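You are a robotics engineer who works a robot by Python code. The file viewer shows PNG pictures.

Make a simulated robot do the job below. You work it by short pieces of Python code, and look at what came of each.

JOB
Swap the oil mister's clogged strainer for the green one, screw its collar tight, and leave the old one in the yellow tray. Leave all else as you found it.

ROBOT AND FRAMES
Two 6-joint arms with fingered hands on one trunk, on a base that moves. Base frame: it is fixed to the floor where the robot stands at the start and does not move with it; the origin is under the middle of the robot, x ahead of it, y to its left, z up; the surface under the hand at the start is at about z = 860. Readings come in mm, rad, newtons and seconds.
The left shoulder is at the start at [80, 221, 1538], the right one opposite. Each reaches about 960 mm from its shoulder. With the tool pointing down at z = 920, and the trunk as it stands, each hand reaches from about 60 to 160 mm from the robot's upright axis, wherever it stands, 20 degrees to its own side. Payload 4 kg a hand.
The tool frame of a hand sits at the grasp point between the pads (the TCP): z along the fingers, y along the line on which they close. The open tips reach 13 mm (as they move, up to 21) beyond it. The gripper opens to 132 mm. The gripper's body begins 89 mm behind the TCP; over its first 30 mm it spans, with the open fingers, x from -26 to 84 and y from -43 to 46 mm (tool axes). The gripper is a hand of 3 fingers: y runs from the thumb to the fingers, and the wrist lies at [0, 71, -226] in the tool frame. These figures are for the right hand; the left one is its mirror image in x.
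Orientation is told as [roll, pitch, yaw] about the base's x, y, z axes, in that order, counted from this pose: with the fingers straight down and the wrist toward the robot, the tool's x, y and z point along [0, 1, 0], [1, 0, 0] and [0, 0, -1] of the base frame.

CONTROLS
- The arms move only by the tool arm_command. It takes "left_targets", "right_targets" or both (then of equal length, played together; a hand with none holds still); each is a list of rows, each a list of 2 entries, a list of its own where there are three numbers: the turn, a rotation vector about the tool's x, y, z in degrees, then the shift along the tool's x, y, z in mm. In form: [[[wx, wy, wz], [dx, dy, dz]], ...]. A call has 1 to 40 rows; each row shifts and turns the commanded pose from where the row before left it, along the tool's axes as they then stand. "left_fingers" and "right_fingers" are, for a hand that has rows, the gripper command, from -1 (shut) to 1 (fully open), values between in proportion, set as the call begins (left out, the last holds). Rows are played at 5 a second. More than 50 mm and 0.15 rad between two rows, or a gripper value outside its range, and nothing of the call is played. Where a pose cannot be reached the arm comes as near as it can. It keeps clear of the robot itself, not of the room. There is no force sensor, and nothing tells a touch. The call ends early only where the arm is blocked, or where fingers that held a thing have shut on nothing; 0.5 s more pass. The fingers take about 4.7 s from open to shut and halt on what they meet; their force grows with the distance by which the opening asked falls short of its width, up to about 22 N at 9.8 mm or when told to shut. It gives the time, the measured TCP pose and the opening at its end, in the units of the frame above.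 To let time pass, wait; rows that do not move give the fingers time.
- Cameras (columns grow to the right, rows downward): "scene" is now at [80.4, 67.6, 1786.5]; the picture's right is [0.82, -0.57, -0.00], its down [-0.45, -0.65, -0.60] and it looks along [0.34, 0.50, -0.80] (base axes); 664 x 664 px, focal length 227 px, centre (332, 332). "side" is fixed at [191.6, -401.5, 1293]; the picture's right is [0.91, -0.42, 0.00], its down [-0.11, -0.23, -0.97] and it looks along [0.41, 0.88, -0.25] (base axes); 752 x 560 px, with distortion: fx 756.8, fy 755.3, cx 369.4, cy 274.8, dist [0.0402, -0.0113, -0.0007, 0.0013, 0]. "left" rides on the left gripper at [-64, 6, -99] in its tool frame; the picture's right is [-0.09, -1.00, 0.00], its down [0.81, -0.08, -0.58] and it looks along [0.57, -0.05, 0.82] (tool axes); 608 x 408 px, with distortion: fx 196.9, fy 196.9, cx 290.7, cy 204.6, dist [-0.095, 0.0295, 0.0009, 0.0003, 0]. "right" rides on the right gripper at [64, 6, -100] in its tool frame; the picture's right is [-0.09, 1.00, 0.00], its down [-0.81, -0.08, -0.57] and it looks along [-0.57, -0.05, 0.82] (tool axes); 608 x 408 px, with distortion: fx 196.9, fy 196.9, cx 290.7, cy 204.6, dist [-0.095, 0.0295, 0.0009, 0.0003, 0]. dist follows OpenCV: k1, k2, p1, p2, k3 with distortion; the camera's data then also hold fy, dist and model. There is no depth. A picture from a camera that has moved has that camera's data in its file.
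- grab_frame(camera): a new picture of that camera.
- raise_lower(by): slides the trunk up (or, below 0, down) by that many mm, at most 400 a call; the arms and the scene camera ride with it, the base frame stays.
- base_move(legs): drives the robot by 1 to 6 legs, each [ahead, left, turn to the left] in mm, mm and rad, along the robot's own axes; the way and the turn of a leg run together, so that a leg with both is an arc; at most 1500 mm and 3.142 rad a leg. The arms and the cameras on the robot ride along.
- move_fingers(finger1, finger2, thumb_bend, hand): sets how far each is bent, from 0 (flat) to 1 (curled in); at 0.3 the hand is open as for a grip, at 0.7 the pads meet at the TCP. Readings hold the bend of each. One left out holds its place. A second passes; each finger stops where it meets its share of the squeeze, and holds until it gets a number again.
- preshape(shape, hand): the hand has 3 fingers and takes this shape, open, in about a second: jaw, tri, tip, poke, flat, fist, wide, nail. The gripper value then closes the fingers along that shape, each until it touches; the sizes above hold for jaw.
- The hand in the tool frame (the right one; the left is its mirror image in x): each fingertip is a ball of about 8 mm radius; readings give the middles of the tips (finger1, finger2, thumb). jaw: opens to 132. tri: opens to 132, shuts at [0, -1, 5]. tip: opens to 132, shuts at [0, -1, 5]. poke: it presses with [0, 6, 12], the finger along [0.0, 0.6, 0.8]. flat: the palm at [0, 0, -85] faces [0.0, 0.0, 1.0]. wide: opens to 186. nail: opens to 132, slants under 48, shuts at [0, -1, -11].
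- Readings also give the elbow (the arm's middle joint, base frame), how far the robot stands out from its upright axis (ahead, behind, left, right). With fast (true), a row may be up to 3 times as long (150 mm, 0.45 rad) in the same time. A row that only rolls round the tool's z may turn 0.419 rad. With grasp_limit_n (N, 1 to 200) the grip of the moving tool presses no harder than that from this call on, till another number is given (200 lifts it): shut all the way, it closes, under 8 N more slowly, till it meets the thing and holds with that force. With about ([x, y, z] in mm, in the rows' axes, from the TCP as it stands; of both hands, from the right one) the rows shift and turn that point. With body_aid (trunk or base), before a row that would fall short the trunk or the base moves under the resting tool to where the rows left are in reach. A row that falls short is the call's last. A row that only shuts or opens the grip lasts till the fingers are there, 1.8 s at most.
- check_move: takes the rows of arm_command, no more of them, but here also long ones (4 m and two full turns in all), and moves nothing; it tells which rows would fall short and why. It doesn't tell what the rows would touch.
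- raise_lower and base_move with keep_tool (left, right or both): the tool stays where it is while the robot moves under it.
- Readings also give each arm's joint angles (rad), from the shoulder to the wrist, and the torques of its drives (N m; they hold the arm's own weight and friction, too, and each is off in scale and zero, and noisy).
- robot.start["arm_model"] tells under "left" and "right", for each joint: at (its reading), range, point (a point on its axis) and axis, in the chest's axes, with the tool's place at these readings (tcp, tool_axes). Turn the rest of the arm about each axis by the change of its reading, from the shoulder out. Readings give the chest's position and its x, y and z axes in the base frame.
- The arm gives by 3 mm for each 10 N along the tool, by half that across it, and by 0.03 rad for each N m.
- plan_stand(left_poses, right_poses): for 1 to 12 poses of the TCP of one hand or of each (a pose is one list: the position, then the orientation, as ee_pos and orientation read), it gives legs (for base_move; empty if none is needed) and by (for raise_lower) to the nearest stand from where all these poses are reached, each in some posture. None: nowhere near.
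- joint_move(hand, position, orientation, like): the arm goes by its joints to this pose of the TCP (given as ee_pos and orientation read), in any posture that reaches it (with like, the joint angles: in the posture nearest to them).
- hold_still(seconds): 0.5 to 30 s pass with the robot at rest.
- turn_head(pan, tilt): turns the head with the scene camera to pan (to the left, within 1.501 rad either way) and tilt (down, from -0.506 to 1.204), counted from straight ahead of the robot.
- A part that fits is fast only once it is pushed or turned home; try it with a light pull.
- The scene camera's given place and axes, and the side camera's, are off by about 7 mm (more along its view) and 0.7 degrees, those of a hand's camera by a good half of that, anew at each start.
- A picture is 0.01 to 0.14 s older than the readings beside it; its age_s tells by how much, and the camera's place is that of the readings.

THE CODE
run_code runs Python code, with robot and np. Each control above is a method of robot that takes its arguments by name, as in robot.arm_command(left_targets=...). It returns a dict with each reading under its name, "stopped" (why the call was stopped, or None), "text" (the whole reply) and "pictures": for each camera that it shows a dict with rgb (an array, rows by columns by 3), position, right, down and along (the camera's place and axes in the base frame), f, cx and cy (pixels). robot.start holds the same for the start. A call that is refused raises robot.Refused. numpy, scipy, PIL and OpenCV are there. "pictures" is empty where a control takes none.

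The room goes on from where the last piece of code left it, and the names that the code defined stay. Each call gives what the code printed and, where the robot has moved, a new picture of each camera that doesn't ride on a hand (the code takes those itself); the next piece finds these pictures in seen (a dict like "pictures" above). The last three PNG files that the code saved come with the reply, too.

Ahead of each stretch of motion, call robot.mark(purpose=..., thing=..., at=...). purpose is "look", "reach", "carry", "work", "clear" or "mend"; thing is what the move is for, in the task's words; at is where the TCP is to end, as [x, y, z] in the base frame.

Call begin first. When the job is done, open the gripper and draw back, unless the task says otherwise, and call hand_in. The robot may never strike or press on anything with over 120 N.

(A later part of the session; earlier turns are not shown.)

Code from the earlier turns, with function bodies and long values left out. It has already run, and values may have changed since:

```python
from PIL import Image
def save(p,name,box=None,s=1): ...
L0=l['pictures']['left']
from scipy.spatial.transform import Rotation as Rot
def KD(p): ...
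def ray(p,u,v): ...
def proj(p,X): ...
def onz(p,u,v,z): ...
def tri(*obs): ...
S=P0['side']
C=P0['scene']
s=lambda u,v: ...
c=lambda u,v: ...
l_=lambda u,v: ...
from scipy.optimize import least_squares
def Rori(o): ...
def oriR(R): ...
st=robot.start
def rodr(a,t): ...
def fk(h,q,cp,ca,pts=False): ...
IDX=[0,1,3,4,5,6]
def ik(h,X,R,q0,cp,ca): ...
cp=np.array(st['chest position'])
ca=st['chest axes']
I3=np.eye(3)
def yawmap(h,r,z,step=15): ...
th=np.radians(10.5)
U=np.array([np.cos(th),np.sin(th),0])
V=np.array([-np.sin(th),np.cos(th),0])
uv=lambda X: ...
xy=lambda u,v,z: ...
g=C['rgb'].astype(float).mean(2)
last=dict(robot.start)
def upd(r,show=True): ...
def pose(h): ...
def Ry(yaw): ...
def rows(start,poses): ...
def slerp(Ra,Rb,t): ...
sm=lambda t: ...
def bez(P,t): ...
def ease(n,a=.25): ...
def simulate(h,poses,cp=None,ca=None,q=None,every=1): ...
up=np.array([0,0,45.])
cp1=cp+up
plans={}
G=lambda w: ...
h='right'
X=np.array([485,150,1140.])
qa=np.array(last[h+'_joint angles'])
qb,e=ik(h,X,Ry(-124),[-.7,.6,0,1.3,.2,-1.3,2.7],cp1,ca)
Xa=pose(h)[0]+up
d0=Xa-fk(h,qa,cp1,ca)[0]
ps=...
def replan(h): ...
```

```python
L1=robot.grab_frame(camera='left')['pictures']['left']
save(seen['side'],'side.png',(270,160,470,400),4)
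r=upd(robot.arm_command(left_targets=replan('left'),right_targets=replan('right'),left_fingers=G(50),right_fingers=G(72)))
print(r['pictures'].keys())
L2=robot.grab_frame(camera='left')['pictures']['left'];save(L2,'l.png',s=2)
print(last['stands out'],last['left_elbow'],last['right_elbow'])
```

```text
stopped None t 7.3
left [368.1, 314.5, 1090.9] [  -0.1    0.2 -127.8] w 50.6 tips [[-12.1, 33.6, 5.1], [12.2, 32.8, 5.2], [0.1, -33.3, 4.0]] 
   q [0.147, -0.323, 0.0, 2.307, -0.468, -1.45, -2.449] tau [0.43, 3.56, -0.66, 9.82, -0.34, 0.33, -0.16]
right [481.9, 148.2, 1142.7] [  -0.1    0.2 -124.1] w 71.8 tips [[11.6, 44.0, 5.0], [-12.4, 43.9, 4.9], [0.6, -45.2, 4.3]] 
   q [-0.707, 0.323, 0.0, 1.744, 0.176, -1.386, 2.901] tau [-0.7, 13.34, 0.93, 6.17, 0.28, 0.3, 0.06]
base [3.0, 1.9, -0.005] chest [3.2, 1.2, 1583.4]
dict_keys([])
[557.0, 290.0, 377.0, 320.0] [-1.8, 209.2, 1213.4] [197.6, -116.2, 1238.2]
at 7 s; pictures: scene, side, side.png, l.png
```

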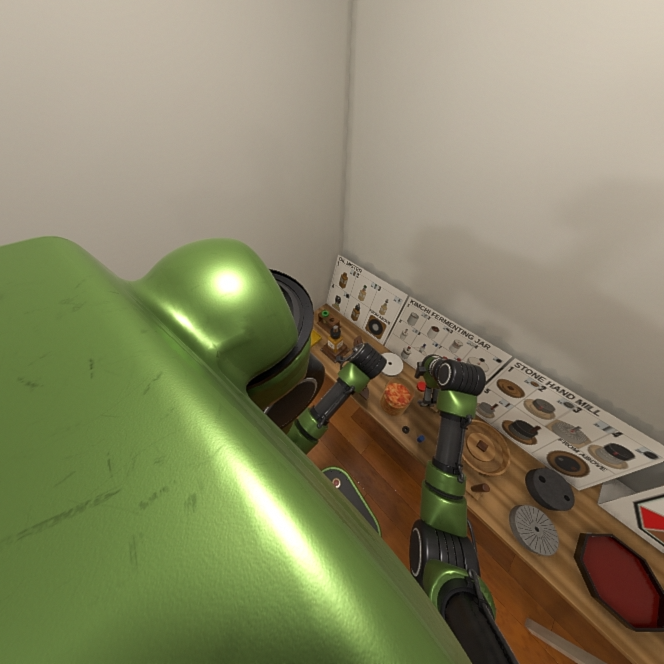

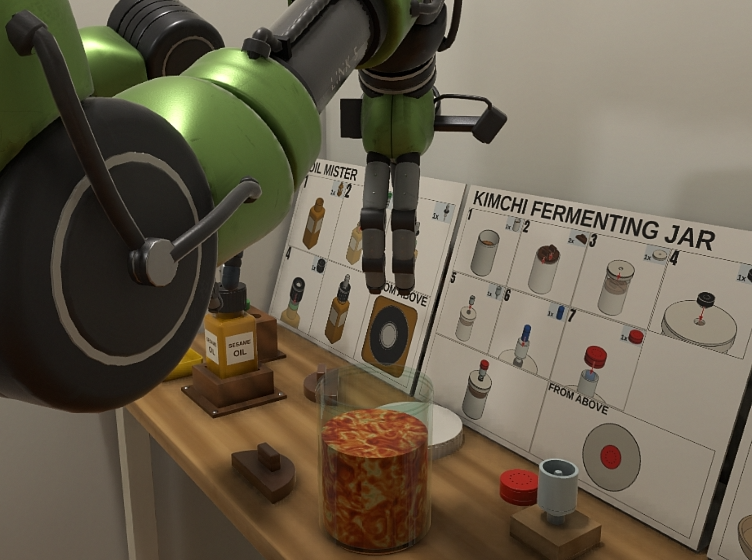

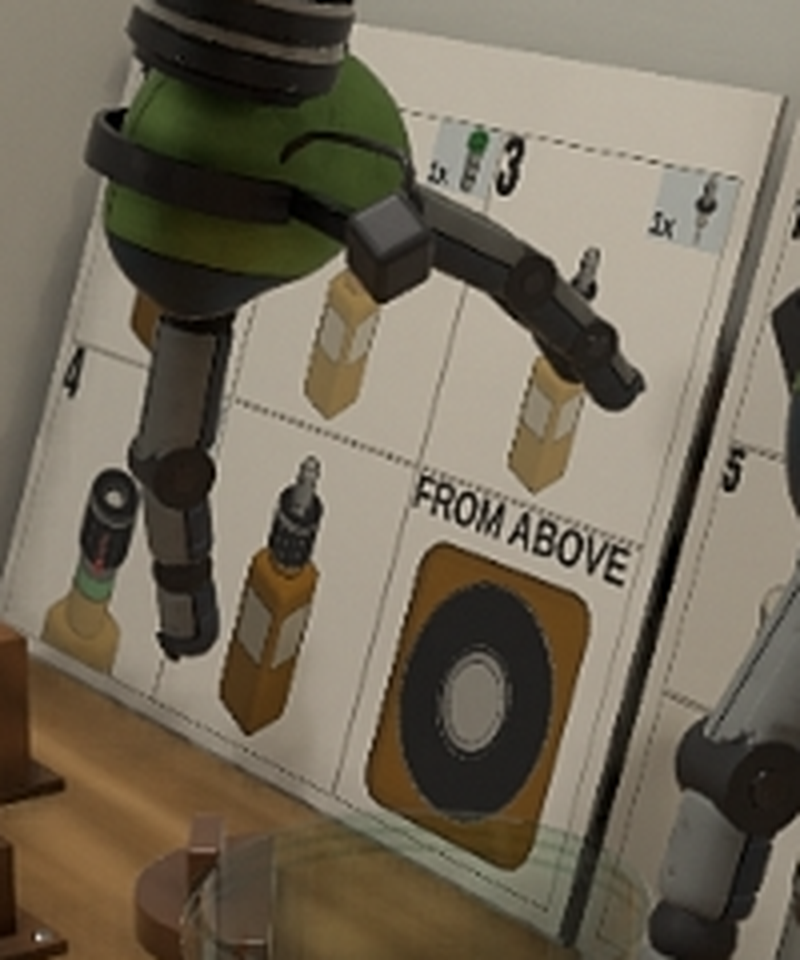

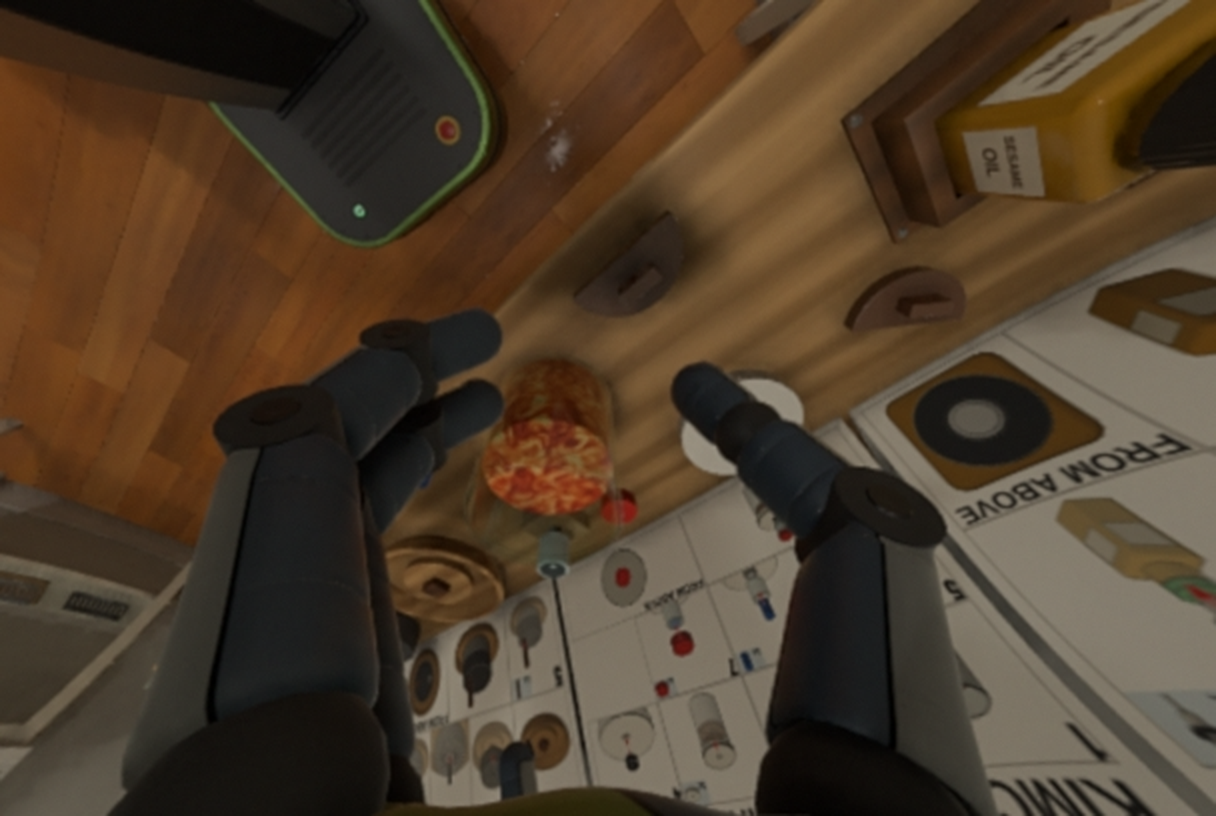

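```python
R2=robot.grab_frame(camera='right')['pictures']['right']
S2=seen['side'];last2=dict(last)
r=upd(robot.base_move(legs=[[26,321,0.188]]))
r=upd(robot.turn_head(pan=0.35,tilt=0.95),False)
def grab(c): return robot.grab_frame(camera=c)['pictures'][c]
L3=grab('left');R3=grab('right');last3=dict(last)
save(L3,'l.png',s=2);save(R3,'r.png',s=2)
```

```text
stopped None t 10.3
left [295.9, 707.6, 1091.0] [   0.     0.1 -116.7] w 50.6 tips [[-12.1, 33.6, 5.1], [12.2, 32.8, 5.2], [0.1, -33.3, 4.0]] 
   q [0.147, -0.323, 0.0, 2.307, -0.468, -1.452, -2.449] tau [-0.09, 3.68, -0.7, 9.86, -0.34, 0.18, -0.07]
right [438.7, 565.9, 1141.7] [  -0.1    0.2 -112.9] w 71.8 tips [[11.6, 44.0, 5.0], [-12.4, 43.9, 4.9], [0.6, -45.2, 4.3]] 
   q [-0.707, 0.323, 0.0, 1.744, 0.176, -1.386, 2.901] tau [-0.48, 13.87, 1.51, 6.17, 0.28, 0.26, 0.06]
base [-5.3, 325.2, 0.194] chest [-3.4, 330.2, 1582.6]
at 12 s; pictures: scene, side, l.png, r.png
```

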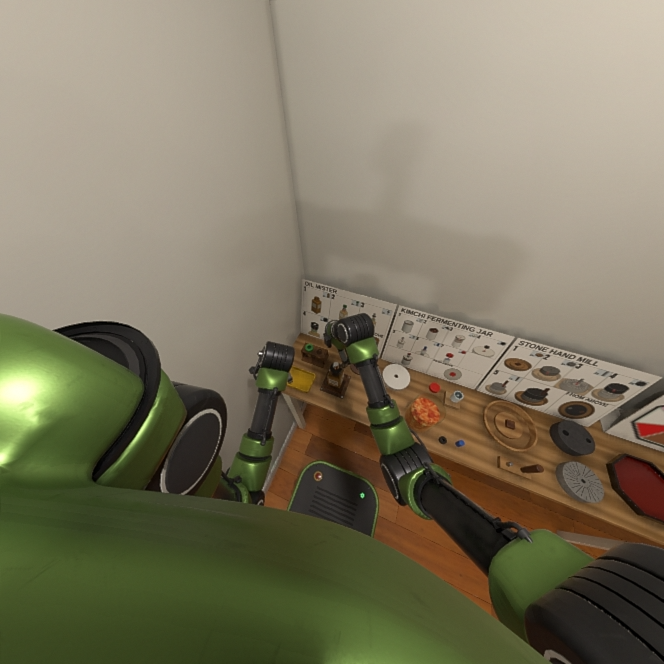

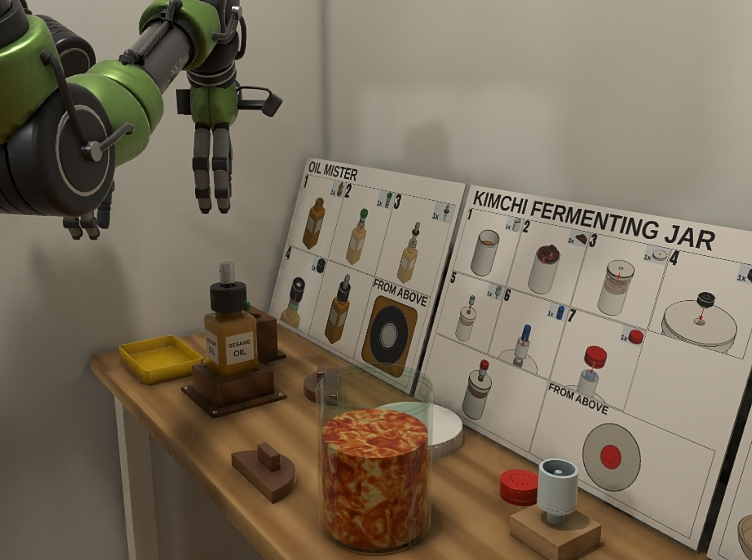

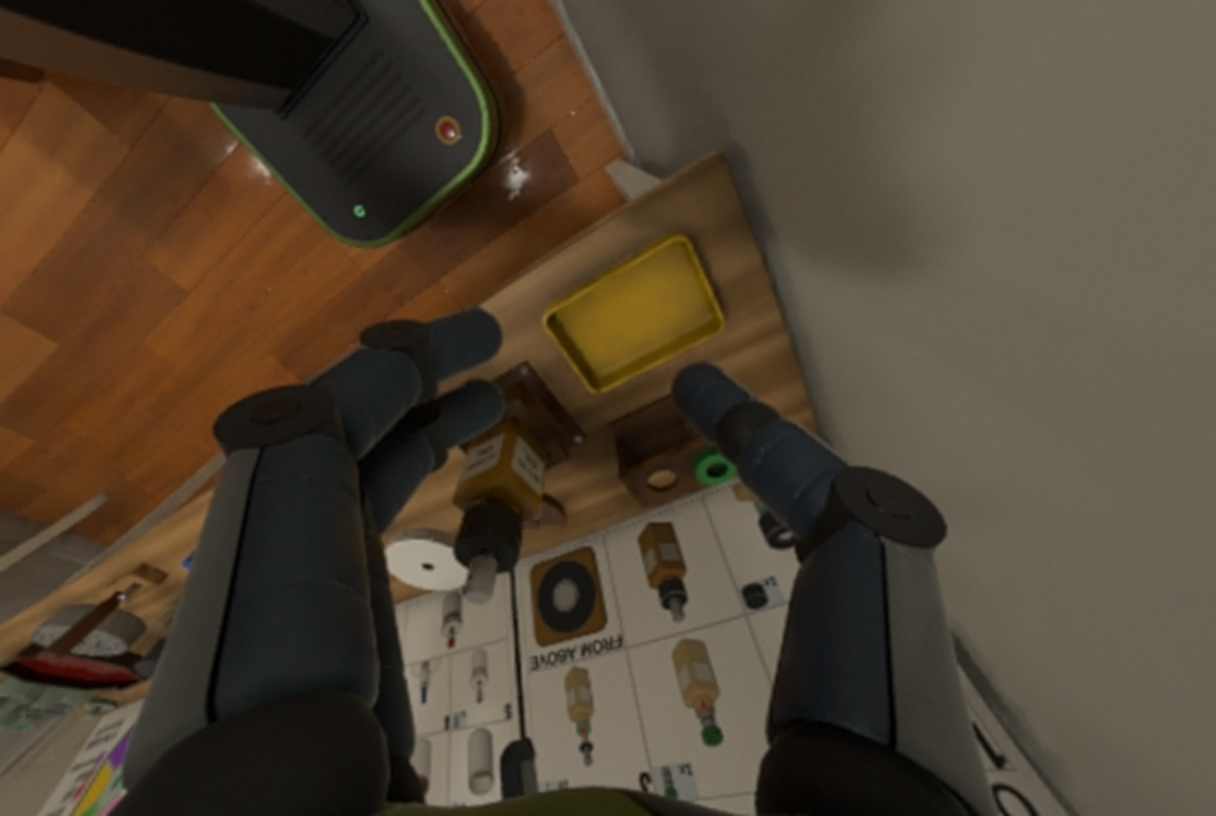

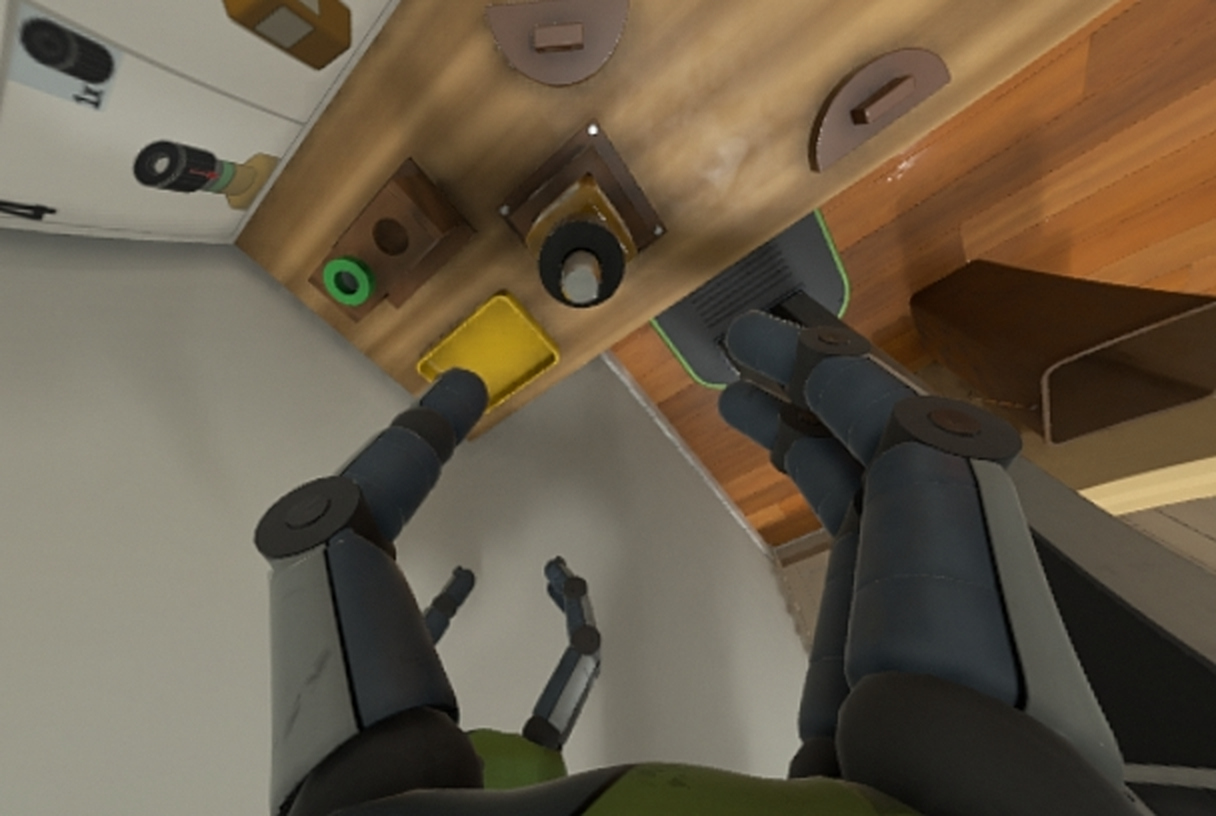

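```python
from PIL import ImageDraw
def zoom(p,box,s,name=None,curves=(),pts=(),gamma=1.0,grid=10):
    a=np.asarray(p['rgb']).astype(float)/255
    im=Image.fromarray((np.clip(a,0,1)**gamma*255).astype(np.uint8)).crop(box)
    im=im.resize((im.width*s,im.height*s),Image.BICUBIC);d=ImageDraw.Draw(im)
    T=lambda q:((q[0]-box[0]+.5)*s,(q[1]-box[1]+.5)*s)
    if grid:
        for x in range(-(-box[0]//grid)*grid,box[2],grid):
            X=T((x,0))[0];d.line([(X,0),(X,8)],fill='cyan');d.text((X+2,8),str(x),fill='cyan')
        for y in range(-(-box[1]//grid)*grid,box[3],grid):
            Y=T((0,y))[1];d.line([(0,Y),(8,Y)],fill='cyan');d.text((10,Y-5),str(y),fill='cyan')
    for cv_,col in curves:
        for q in proj(p,cv_):
            x,y=T(q);d.ellipse([x-1,y-1,x+1,y+1],fill=col)
    for X in pts:
        x,y=T(proj(p,X)[0]);d.line([(x-5,y),(x+5,y)],fill='red');d.line([(x,y-5),(x,y+5)],fill='red')
    if name: im.save(name)
    return im
def circ(c,r,n=48,R=np.eye(3)):
    t=np.linspace(0,2*np.pi,n,endpoint=False);return np.array(c,float)+r*np.stack([np.cos(t),np.sin(t),0*t],1)@R.T
def ball(p,c,r=8,n=36):
    d=np.array(c)-p['position'];D=np.linalg.norm(d);d/=D;a=np.cross(d,[.3,.5,.8]);a/=np.linalg.norm(a);b=np.cross(d,a)
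    return circ(c-d*r*r/D,r*np.sqrt(1-r*r/D/D),n,np.stack([a,b,d],1))
def tips(h,l=None):
    l=l or last;return np.array(l[h+'_ee_pos'])+np.array(l[h+'_fingertips'])@Rori(l[h+'_orientation']).T
def hcat(ims,name):
    W=sum(i.width for i in ims);H=max(i.height for i in ims);o=Image.new('RGB',(W,H));x=0
    for i in ims:o.paste(i,(x,0));x+=i.width
    o.save(name)
def avg(c,n=4):
    ps=[grab(c) for _ in range(n)];p=dict(ps[-1]);p['rgb']=np.mean([q['rgb'].astype(float) for q in ps],0);return p
R3=avg('right');L3=avg('left');S3=avg('side');C3=seen['scene']
zoom(R3,(150,50,420,240),5,'r.png',[(ball(R3,t),'red') for t in tips('right')],gamma=.7)
zoom(L3,(200,100,400,310),5,'l.png',[(ball(L3,t),'red') for t in tips('left')],gamma=.6)
zoom(S3,(50,170,310,430),4,'side.png',[(ball(S3,t),'red') for t in list(tips('left'))+list(tips('right'))],gamma=.7)
for h,p in(('left',L3),('right',R3)):
    X,R=pose(h);print(R.T@(p['position']-X),R.T@p['right'],R.T@p['down'],R.T@p['along'])
```

```text
[-63.852   7.379 -98.959] [-0.092 -0.996 -0.001] [ 0.815 -0.075 -0.575] [ 0.572 -0.054  0.818]
[ 64.889   5.719 -99.348] [-0.093  0.996 -0.002] [-0.815 -0.077 -0.574] [-0.572 -0.052  0.819]
at 12 s; pictures: r.png, l.png, side.png
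```

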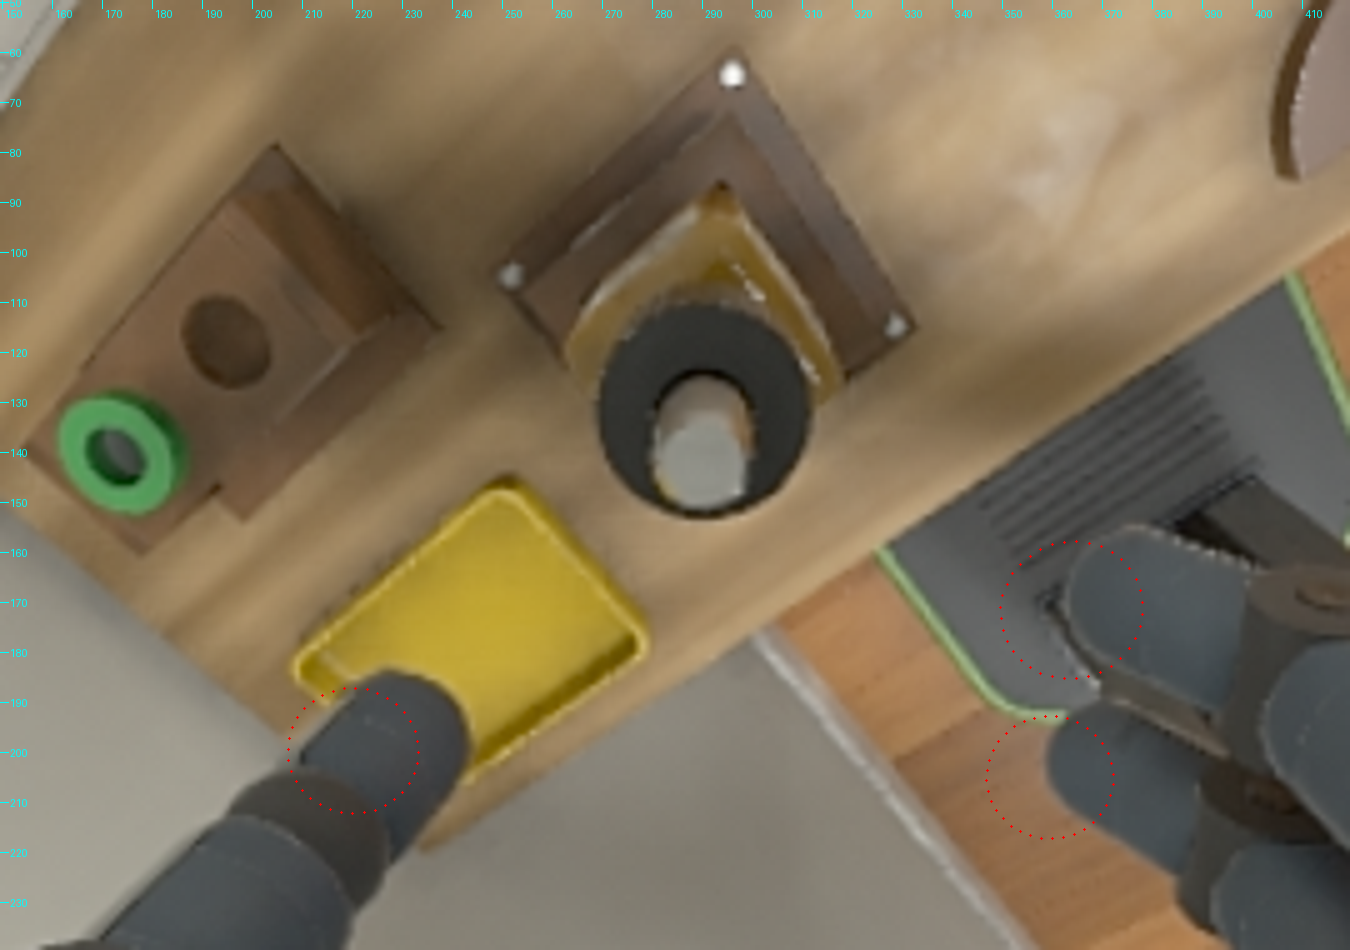

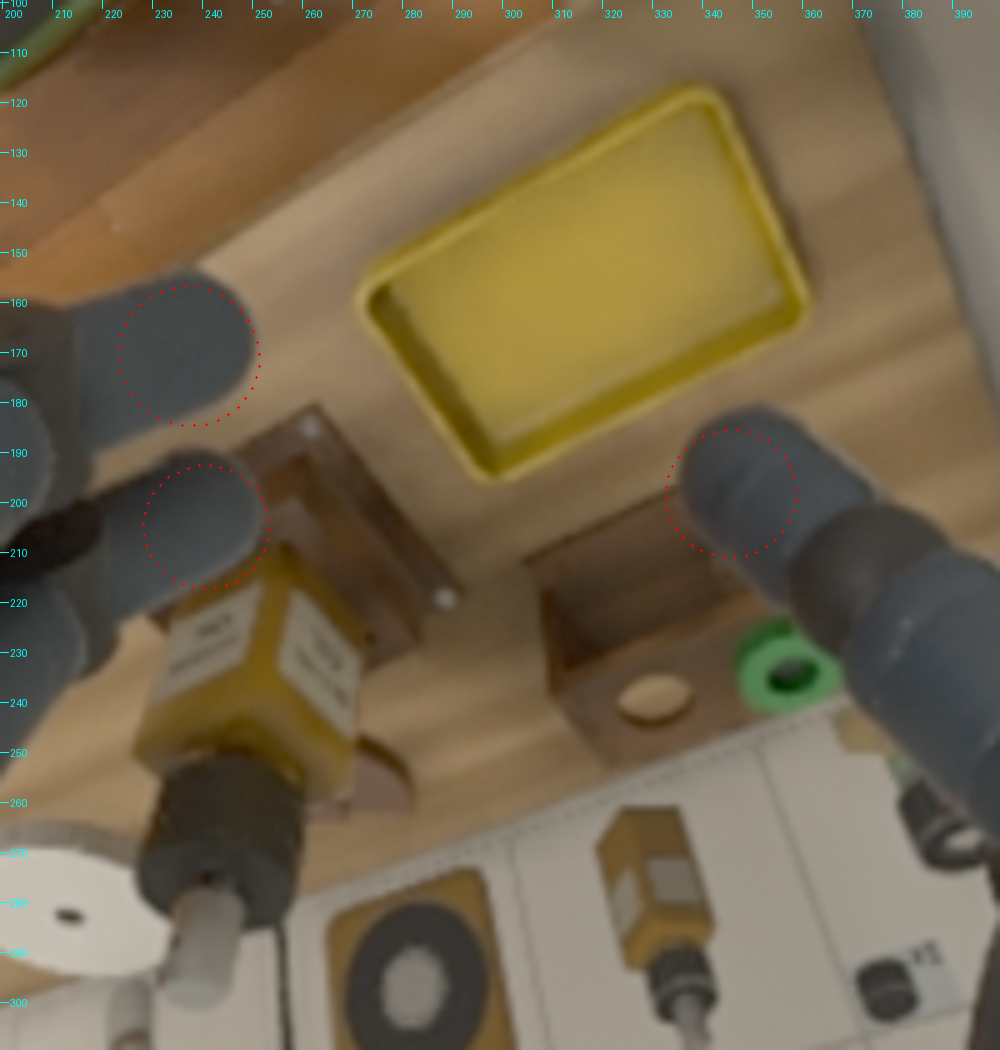

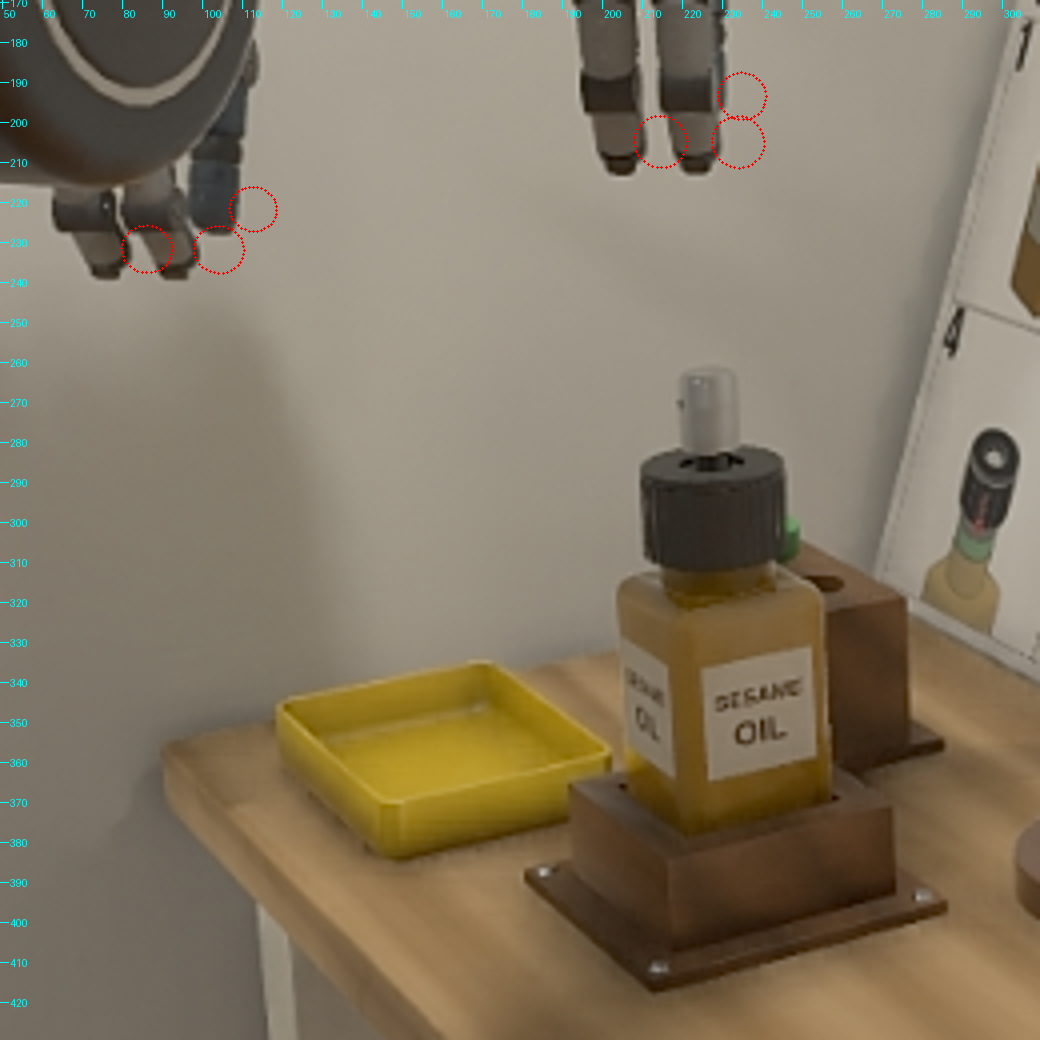

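```python
print(proj(R2,[[437,571,865],[503,754,930]]),proj(L1,[[437,571,865],[503,754,930]]))
zoom(R2,(0,130,220,330),5,'r.png',gamma=.7)
zoom(L1,(290,170,490,350),5,'l.png',gamma=.6)
zoom(L2,(400,20,608,180),5,'l2.png',gamma=.6)
```

```text
[[181.284 234.873]
 [115.426 267.541]] [[410.2   236.222]
 [336.751 295.162]]
at 12 s; pictures: r.png, l.png, l2.png
```

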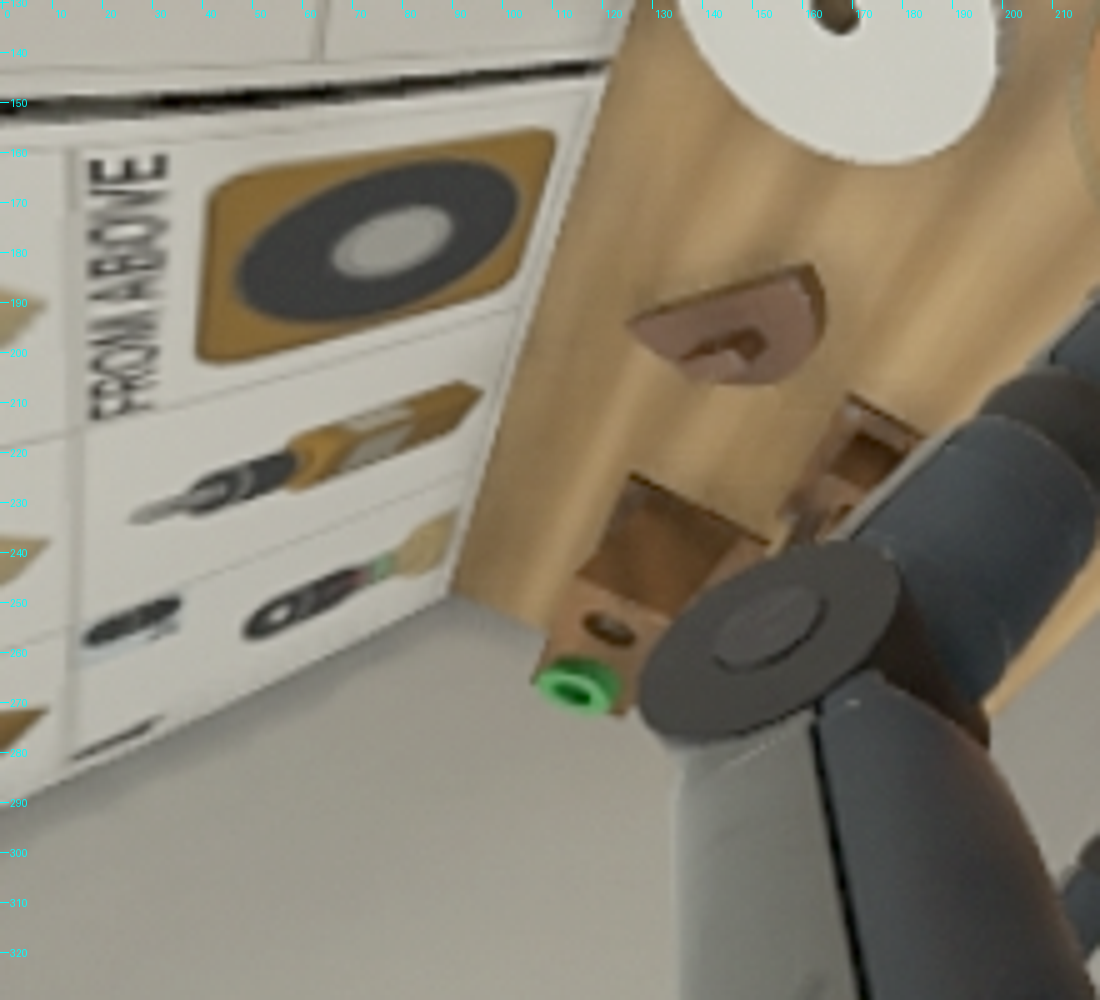

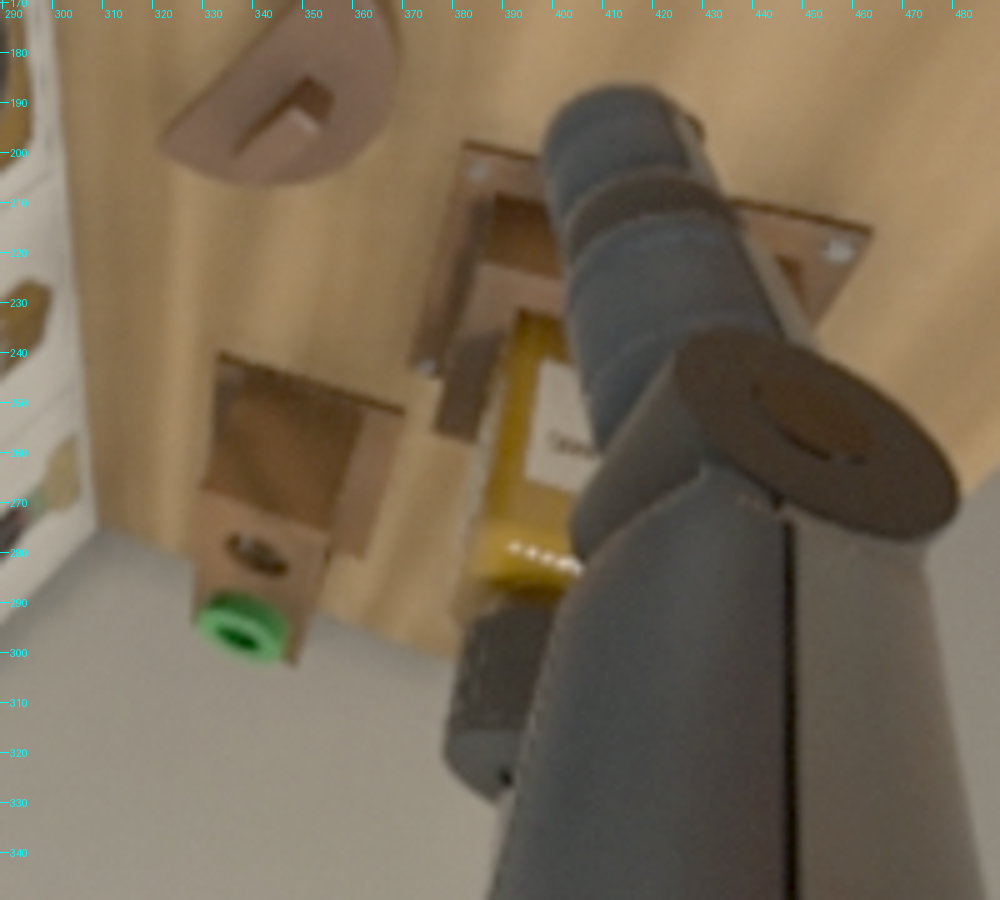

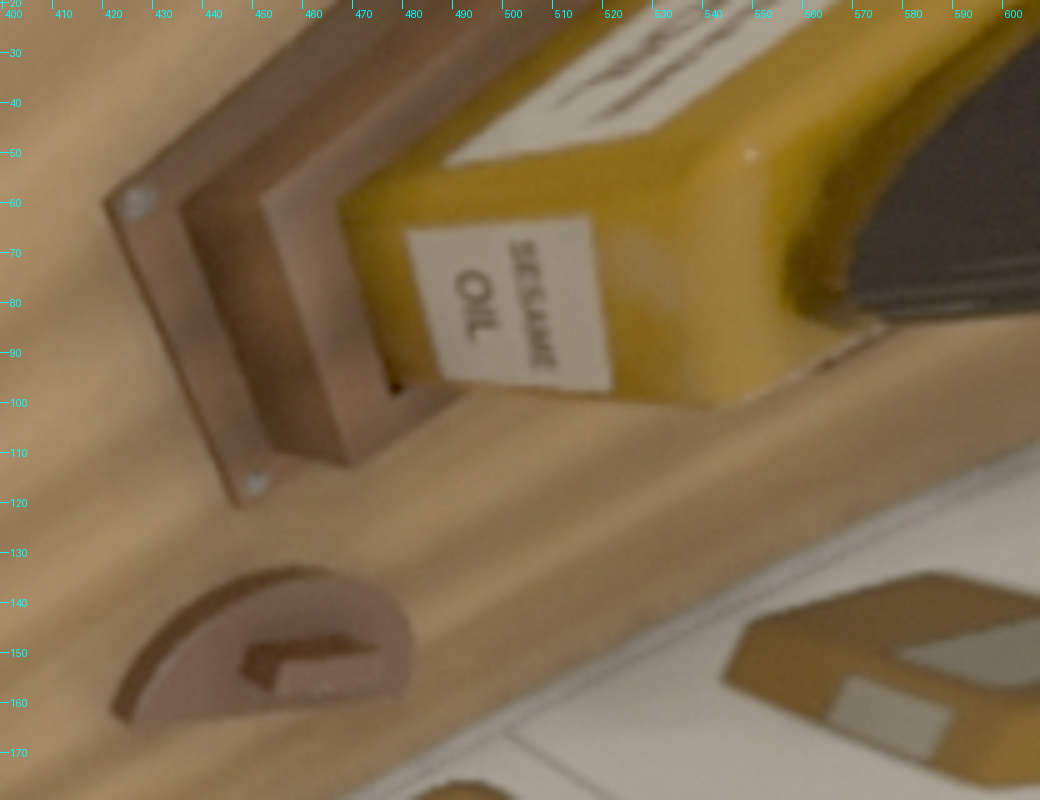

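```python
def Z(box,s,d): return {k:(box[0]+v[0]/s-.5,box[1]+v[1]/s-.5)+tuple(v[2:]) for k,v in d.items()}
VIEWS=[] # (cam, picture, stand, {name:(u,v,sig)}, [(X,u,v,sig)])
def addview(cam,p,stand,box,s,named,known=()):
    VIEWS.append((cam,p,stand,Z(box,s,named),[(np.array(X),box[0]+u/s-.5,box[1]+v/s-.5,sg) for X,u,v,sg in known]))
NOM={'left':(np.array([-64,6,-99.]),),'right':(np.array([64,6,-100.]),)}
tr=tips('right',last3);tl=tips('left',last3)
addview('right',R3,1,(150,50),5,dict(A=(732,73),B=(511,274),C=(896,326),noz=(701,462,1),col=(704,412,1),green=(117,453),hole=(227,341),T1=(505,488,1),T2=(644,644,1),T3=(298,670,1)),[(tr[0],1139,597,1.5),(tr[1],1110,765,1.5),(tr[2],407,732,1.5)])
addview('left',L3,1,(200,100),5,dict(D=(311,427),B=(445,598),noz=(197,985,1),col=(216,890,1),green=(789,676),hole=(655,699),T2=(360,298,1),T4=(705,93,1),T3=(808,315,1),T1=(495,480,1)),[(tl[0],184,340,1.5),(tl[1],201,513,1.5),(tl[2],744,469,1.5)])
addview('side',S3,1,(50,170),4,dict(D=(545,873),C=(658,967),A=(922,895),noz=(708,374),col=(712,463),hole=(820,583),T4=(280,708,1),T3=(481,662,1),T2=(390,802,1),T1=(610,751,1),la=(703,663),lb=(810,647),lc=(816,757),ld=(708,780)),[(tr[1],618,148,1),(tr[0],694,149,1),(tl[1],103,252,1.5),(tl[0],172,253,1.5),(tl[2],214,211,1)] if proj(S3,tl[1])[0,0]<proj(S3,tl[0])[0,0] else [(tr[1],618,148,1),(tr[0],694,149,1),(tl[0],103,252,1.5),(tl[1],172,253,1.5),(tl[2],214,211,1)])
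addview('left',L0,0,(290,200),6,dict(A=(545,137),B=(482,376),C=(1033,262),hole=(262,608),green=(243,706)))
addview('left',L1,0,(290,170),5,dict(A=(479,171),B=(428,367),C=(838,249),hole=(257,554),green=(239,636)))
addview('left',L2,0,(400,20),5,dict(C=(137,202),A=(257,483),la=(590,215),lb=(613,391),lc=(441,377),ld=(406,231)))
addview('right',R2,0,(0,130),5,dict(hole=(609,628),green=(573,693),A=(857,413,1)))
def corr(p,x,dw=None):
    B=np.stack([p['right'],p['down'],p['along']],1);B=Rot.from_matrix(B).as_matrix()
    pos=p['position']+B@x[:3];B=B@Rot.from_rotvec(x[3:6]).as_matrix()
    if dw is not None:
        Rw=Rot.from_rotvec(dw[3:6]).as_matrix();pos=pos+dw[:3];B=Rw@B
    q=dict(p);q.update(position=pos,right=B[:,0],down=B[:,1],along=B[:,2]);return q
CAL={c_:np.zeros(6) for c_ in('left','right','side')};PT={}
def bundle(verbose=True):
    names=sorted({n for v in VIEWS for n in v[3]});names=[n for n in names if sum(n in v[3] for v in VIEWS)>1]
    X0=[PT[n] if n in PT else tri(*[(v[1],)+v[3][n][:2] for v in VIEWS if n in v[3]])[0] for n in names]
    cams=['left','right','side'];nv=len(VIEWS)
    sc=np.r_[[3,3,4,.006,.006,.006]*2,[5,5,9,.01,.01,.01],[1.5,1.5,.5,.001,.001,.002],[.5,.5,.5,.0015,.0015,.0015]*nv]
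    def unpack(x):
        y=x[:len(sc)]*sc;return y[:18].reshape(3,6),y[18:24],y[24:].reshape(nv,6),x[len(sc):].reshape(-1,3)
    def f(x,rep=False):
        cal,b,pv,P=unpack(x);res=[x[:len(sc)]]
        for i,(cam,p,stand,named,known) in enumerate(VIEWS):
            q=corr(p,cal[cams.index(cam)],(pv[i]+(b if stand==0 else 0))*(cam!='side'))
            ob=[(P[names.index(n)],o[0],o[1],o[2] if len(o)>2 else .4) for n,o in named.items() if n in names]+list(known)
            e=proj(q,[o[0] for o in ob])-np.array([o[1:3] for o in ob])
            if rep: print(i,cam,dict(zip([n for n in named if n in names]+list(range(len(known))),e.round(1).tolist())))
            res.append((e/np.array([o[3] for o in ob])[:,None]).ravel())
        zs=P[[names.index(n) for n in 'ABCD'],2];res.append((zs-zs.mean())/.3)
        return np.concatenate(res)
    r=least_squares(f,np.r_[np.zeros(len(sc)),np.ravel(X0)],max_nfev=8)
    cal,b,pv,P=unpack(r.x)
    if verbose:f(r.x,True)
    for c_,v in zip(cams,cal):CAL[c_]=v;print(c_,v[:3],np.degrees(v[3:]))
    print('stand',b,'cost',r.cost)
    for n,X in zip(names,P):PT[n]=X
    print({n:X.round(1).tolist() for n,X in PT.items()})
bundle()
print('plate centre',np.mean([PT[n] for n in 'ABCD'],0))
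```

```text
0 right {'A': [-0.1, 0.2], 'B': [0.3, 0.1], 'C': [0.3, 0.0], 'noz': [0.2, -0.1], 'col': [0.3, 0.9], 'green': [-0.1, 0.1], 'hole': [-0.1, -0.4], 'T1': [-0.9, 0.4], 'T2': [0.2, 0.2], 'T3': [-0.2, 0.7], 0: [-0.6, -1.1], 1: [-0.6, -0.8], 2: [-0.8, 0.3]}
1 left {'D': [-0.3, -0.3], 'B': [0.4, -0.1], 'noz': [0.3, 0.4], 'col': [0.2, -0.2], 'green': [-0.0, 0.2], 'hole': [0.3, 1.0], 'T2': [0.1, 0.0], 'T4': [-0.2, -0.4], 'T3': [-0.4, -0.5], 'T1': [-0.8, 0.0], 0: [-0.2, -1.7], 1: [0.5, -0.9], 2: [-0.1, 0.4]}
2 side {'D': [0.2, -0.5], 'C': [0.2, 0.1], 'A': [0.3, 0.2], 'noz': [-0.1, 0.0], 'col': [0.2, 0.0], 'hole': [-1.2, 0.6], 'T4': [0.4, -0.2], 'T3': [0.8, -0.0], 'T2': [0.1, 0.0], 'T1': [0.1, 0.2], 'la': [-0.5, 0.3], 'lb': [0.4, -0.3], 'lc': [0.1, -0.0], 'ld': [-0.1, 0.0], 0: [0.0, -1.0], 1: [0.6, -1.2], 2: [0.3, -0.0], 3: [1.2, -0.2], 4: [-0.2, -0.1]}
3 left {'A': [0.1, 0.5], 'B': [0.1, -0.3], 'C': [-0.4, -0.1], 'hole': [-0.0, -0.2], 'green': [0.1, -0.2]}
4 left {'A': [-0.1, -0.0], 'B': [-0.2, -0.0], 'C': [0.4, 0.1], 'hole': [-0.2, -0.1], 'green': [0.1, 0.1]}
5 left {'C': [0.1, -0.1], 'A': [-0.3, 0.0], 'la': [0.2, 0.4], 'lb': [-0.2, -0.4], 'lc': [-0.0, -0.1], 'ld': [0.0, 0.1]}
6 right {'hole': [0.1, 0.2], 'green': [0.1, -0.1], 'A': [-1.0, -0.2]}
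left [0.283 1.418 4.351] [-0.362 -0.494  0.275]
right [-6.932  0.935  2.065] [-0.509  0.115 -0.038]
side [10.441 -6.01   5.839] [-0.331  0.072  0.179]
stand [ 0.618  0.226 -0.357 -0.001  0.    -0.001] cost 40.60036859433875
{'A': [500.1, 530.3, 867.0], 'B': [483.3, 625.0, 867.1], 'C': [403.8, 513.4, 867.0], 'D': [387.0, 608.5, 866.8], 'T1': [424.2, 666.6, 884.9], 'T2': [342.2, 652.2, 884.6], 'T3': [400.8, 787.4, 885.2], 'T4': [320.7, 773.2, 883.4], 'col': [444.3, 569.4, 1019.5], 'green': [505.4, 746.2, 941.0], 'hole': [514.0, 697.7, 928.3], 'la': [429.2, 538.6, 960.1], 'lb': [469.2, 547.0, 957.8], 'lc': [468.7, 545.8, 918.1], 'ld': [429.4, 539.1, 918.8], 'noz': [444.4, 570.2, 1050.2]}
plate centre [443.551 569.276 866.963]
at 12 s; pictures: none, as the robot has not moved
```

```python
cc=lambda cam,p:corr(p,CAL[cam])
BX=np.array([444.2,569.6,0]);ez=np.array([0,0,1.])
cv_=[(circ(BX+ez*1019.5,24),'red'),(circ(BX+ez*989,24),'yellow'),(circ(BX+ez*1051,9.5,24),'red')]
hcat([zoom(cc('right',R3),(255,95,325,165),7,curves=cv_,gamma=.6),zoom(cc('left',L3),(210,235,280,305),7,curves=cv_,gamma=.6),zoom(cc('side',S3),(195,255,265,325),7,curves=cv_,gamma=.6)],'a.png')
def spin(h,axis,y0,y1,z0,z1,n,off=np.zeros(3),a=.2):
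    return [(axis+ez*(z0+(z1-z0)*t)-Ry(y0+(y1-y0)*t)@off,Ry(y0+(y1-y0)*t)) for t in ease(n,a)]
ps=[(BX+ez*1008,Ry(-114))]+spin('right',BX,-114,220,1008,1011,24)
simulate('right',ps)
print(robot.check_move(right_targets=rows(pose('right'),ps))['text'])
```

```text
0 [ 444.  570. 1008.] [   0.    0. -114.] [-0.71  0.28  1.4   0.19 -1.01  2.84] 0.0
1 [ 444.  570. 1008.] [   0.    0. -110.] [-0.7   0.29  1.39  0.25 -1.02  2.75] 0.0
2 [ 444.  570. 1008.] [   0.    0. -102.] [-0.68  0.3   1.37  0.35 -1.06  2.58] 0.0
3 [ 444.  570. 1008.] [  0.   0. -91.] [-0.66  0.32  1.34  0.47 -1.14  2.36] 0.0
4 [ 444.  570. 1008.] [  0.   0. -77.] [-0.63  0.36  1.29  0.59 -1.26  2.1 ] 0.0
5 [ 444.  570. 1008.] [  0.   0. -61.] [-0.62  0.42  1.2   0.67 -1.42  1.83] 0.0
6 [ 444.  570. 1009.] [  0.   0. -45.] [-0.61  0.48  1.1   0.7  -1.57  1.59] 0.0
7 [ 444.  570. 1009.] [  0.   0. -28.] [-0.61  0.55  0.99  0.68 -1.72  1.34] 0.0
8 [ 444.  570. 1009.] [  0.   0. -12.] [-0.63  0.62  0.86  0.61 -1.84  1.09] 0.0
9 [ 444.  570. 1009.] [0. 0. 4.] [-0.65  0.7   0.73  0.5  -1.93  0.83] 0.0
10 [ 444.  570. 1009.] [ 0.  0. 20.] [-0.68  0.77  0.61  0.35 -1.98  0.55] 0.0
11 [ 444.  570. 1009.] [ 0.  0. 37.] [-0.71  0.82  0.5   0.18 -2.    0.27] 0.0
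12 [ 444.  570. 1010.] [ 0.  0. 53.] [-0.74  0.85  0.45  0.   -2.    0.01] 0.0
13 [ 444.  570. 1010.] [ 0.  0. 69.] [-0.77  0.82  0.5  -0.17 -2.   -0.26] 0.0
14 [ 444.  570. 1010.] [ 0.  0. 86.] [-0.8   0.77  0.6  -0.34 -1.99 -0.54] 0.0
15 [ 444.  570. 1010.] [  0.   0. 102.] [-0.83  0.7   0.73 -0.49 -1.94 -0.82] 0.0
16 [ 444.  570. 1010.] [  0.   0. 118.] [-0.85  0.63  0.86 -0.61 -1.85 -1.08] 0.0
17 [ 444.  570. 1010.] [  0.   0. 134.] [-0.86  0.55  0.99 -0.67 -1.73 -1.34] 0.0
18 [ 444.  570. 1010.] [  0.   0. 151.] [-0.87  0.48  1.1  -0.7  -1.58 -1.58] 0.0
19 [ 444.  570. 1011.] [  0.   0. 167.] [-0.86  0.42  1.21 -0.67 -1.43 -1.83] 0.0
20 [ 444.  570. 1011.] [   0.    0. -177.] [-0.84  0.36  1.29 -0.59 -1.28 -2.09] 0.0
21 [ 444.  570. 1011.] [   0.    0. -163.] [-0.82  0.32  1.35 -0.48 -1.15 -2.35] 0.0
22 [ 444.  570. 1011.] [   0.    0. -152.] [-0.8   0.3   1.38 -0.36 -1.08 -2.57] 0.0
23 [ 444.  570. 1011.] [   0.    0. -144.] [-0.78  0.29  1.4  -0.26 -1.03 -2.74] 0.0
24 [ 444.  570. 1011.] [   0.    0. -140.] [-0.77  0.29  1.4  -0.2  -1.02 -2.83] 0.0
every row is in reach
right fingertips at the last pose, as now bent (base frame): [[418.0, 532.0, 1005.0], [403.0, 551.0, 1005.0], [479.0, 599.0, 1006.0]]
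at 12 s; pictures: scene, side, a.png
```

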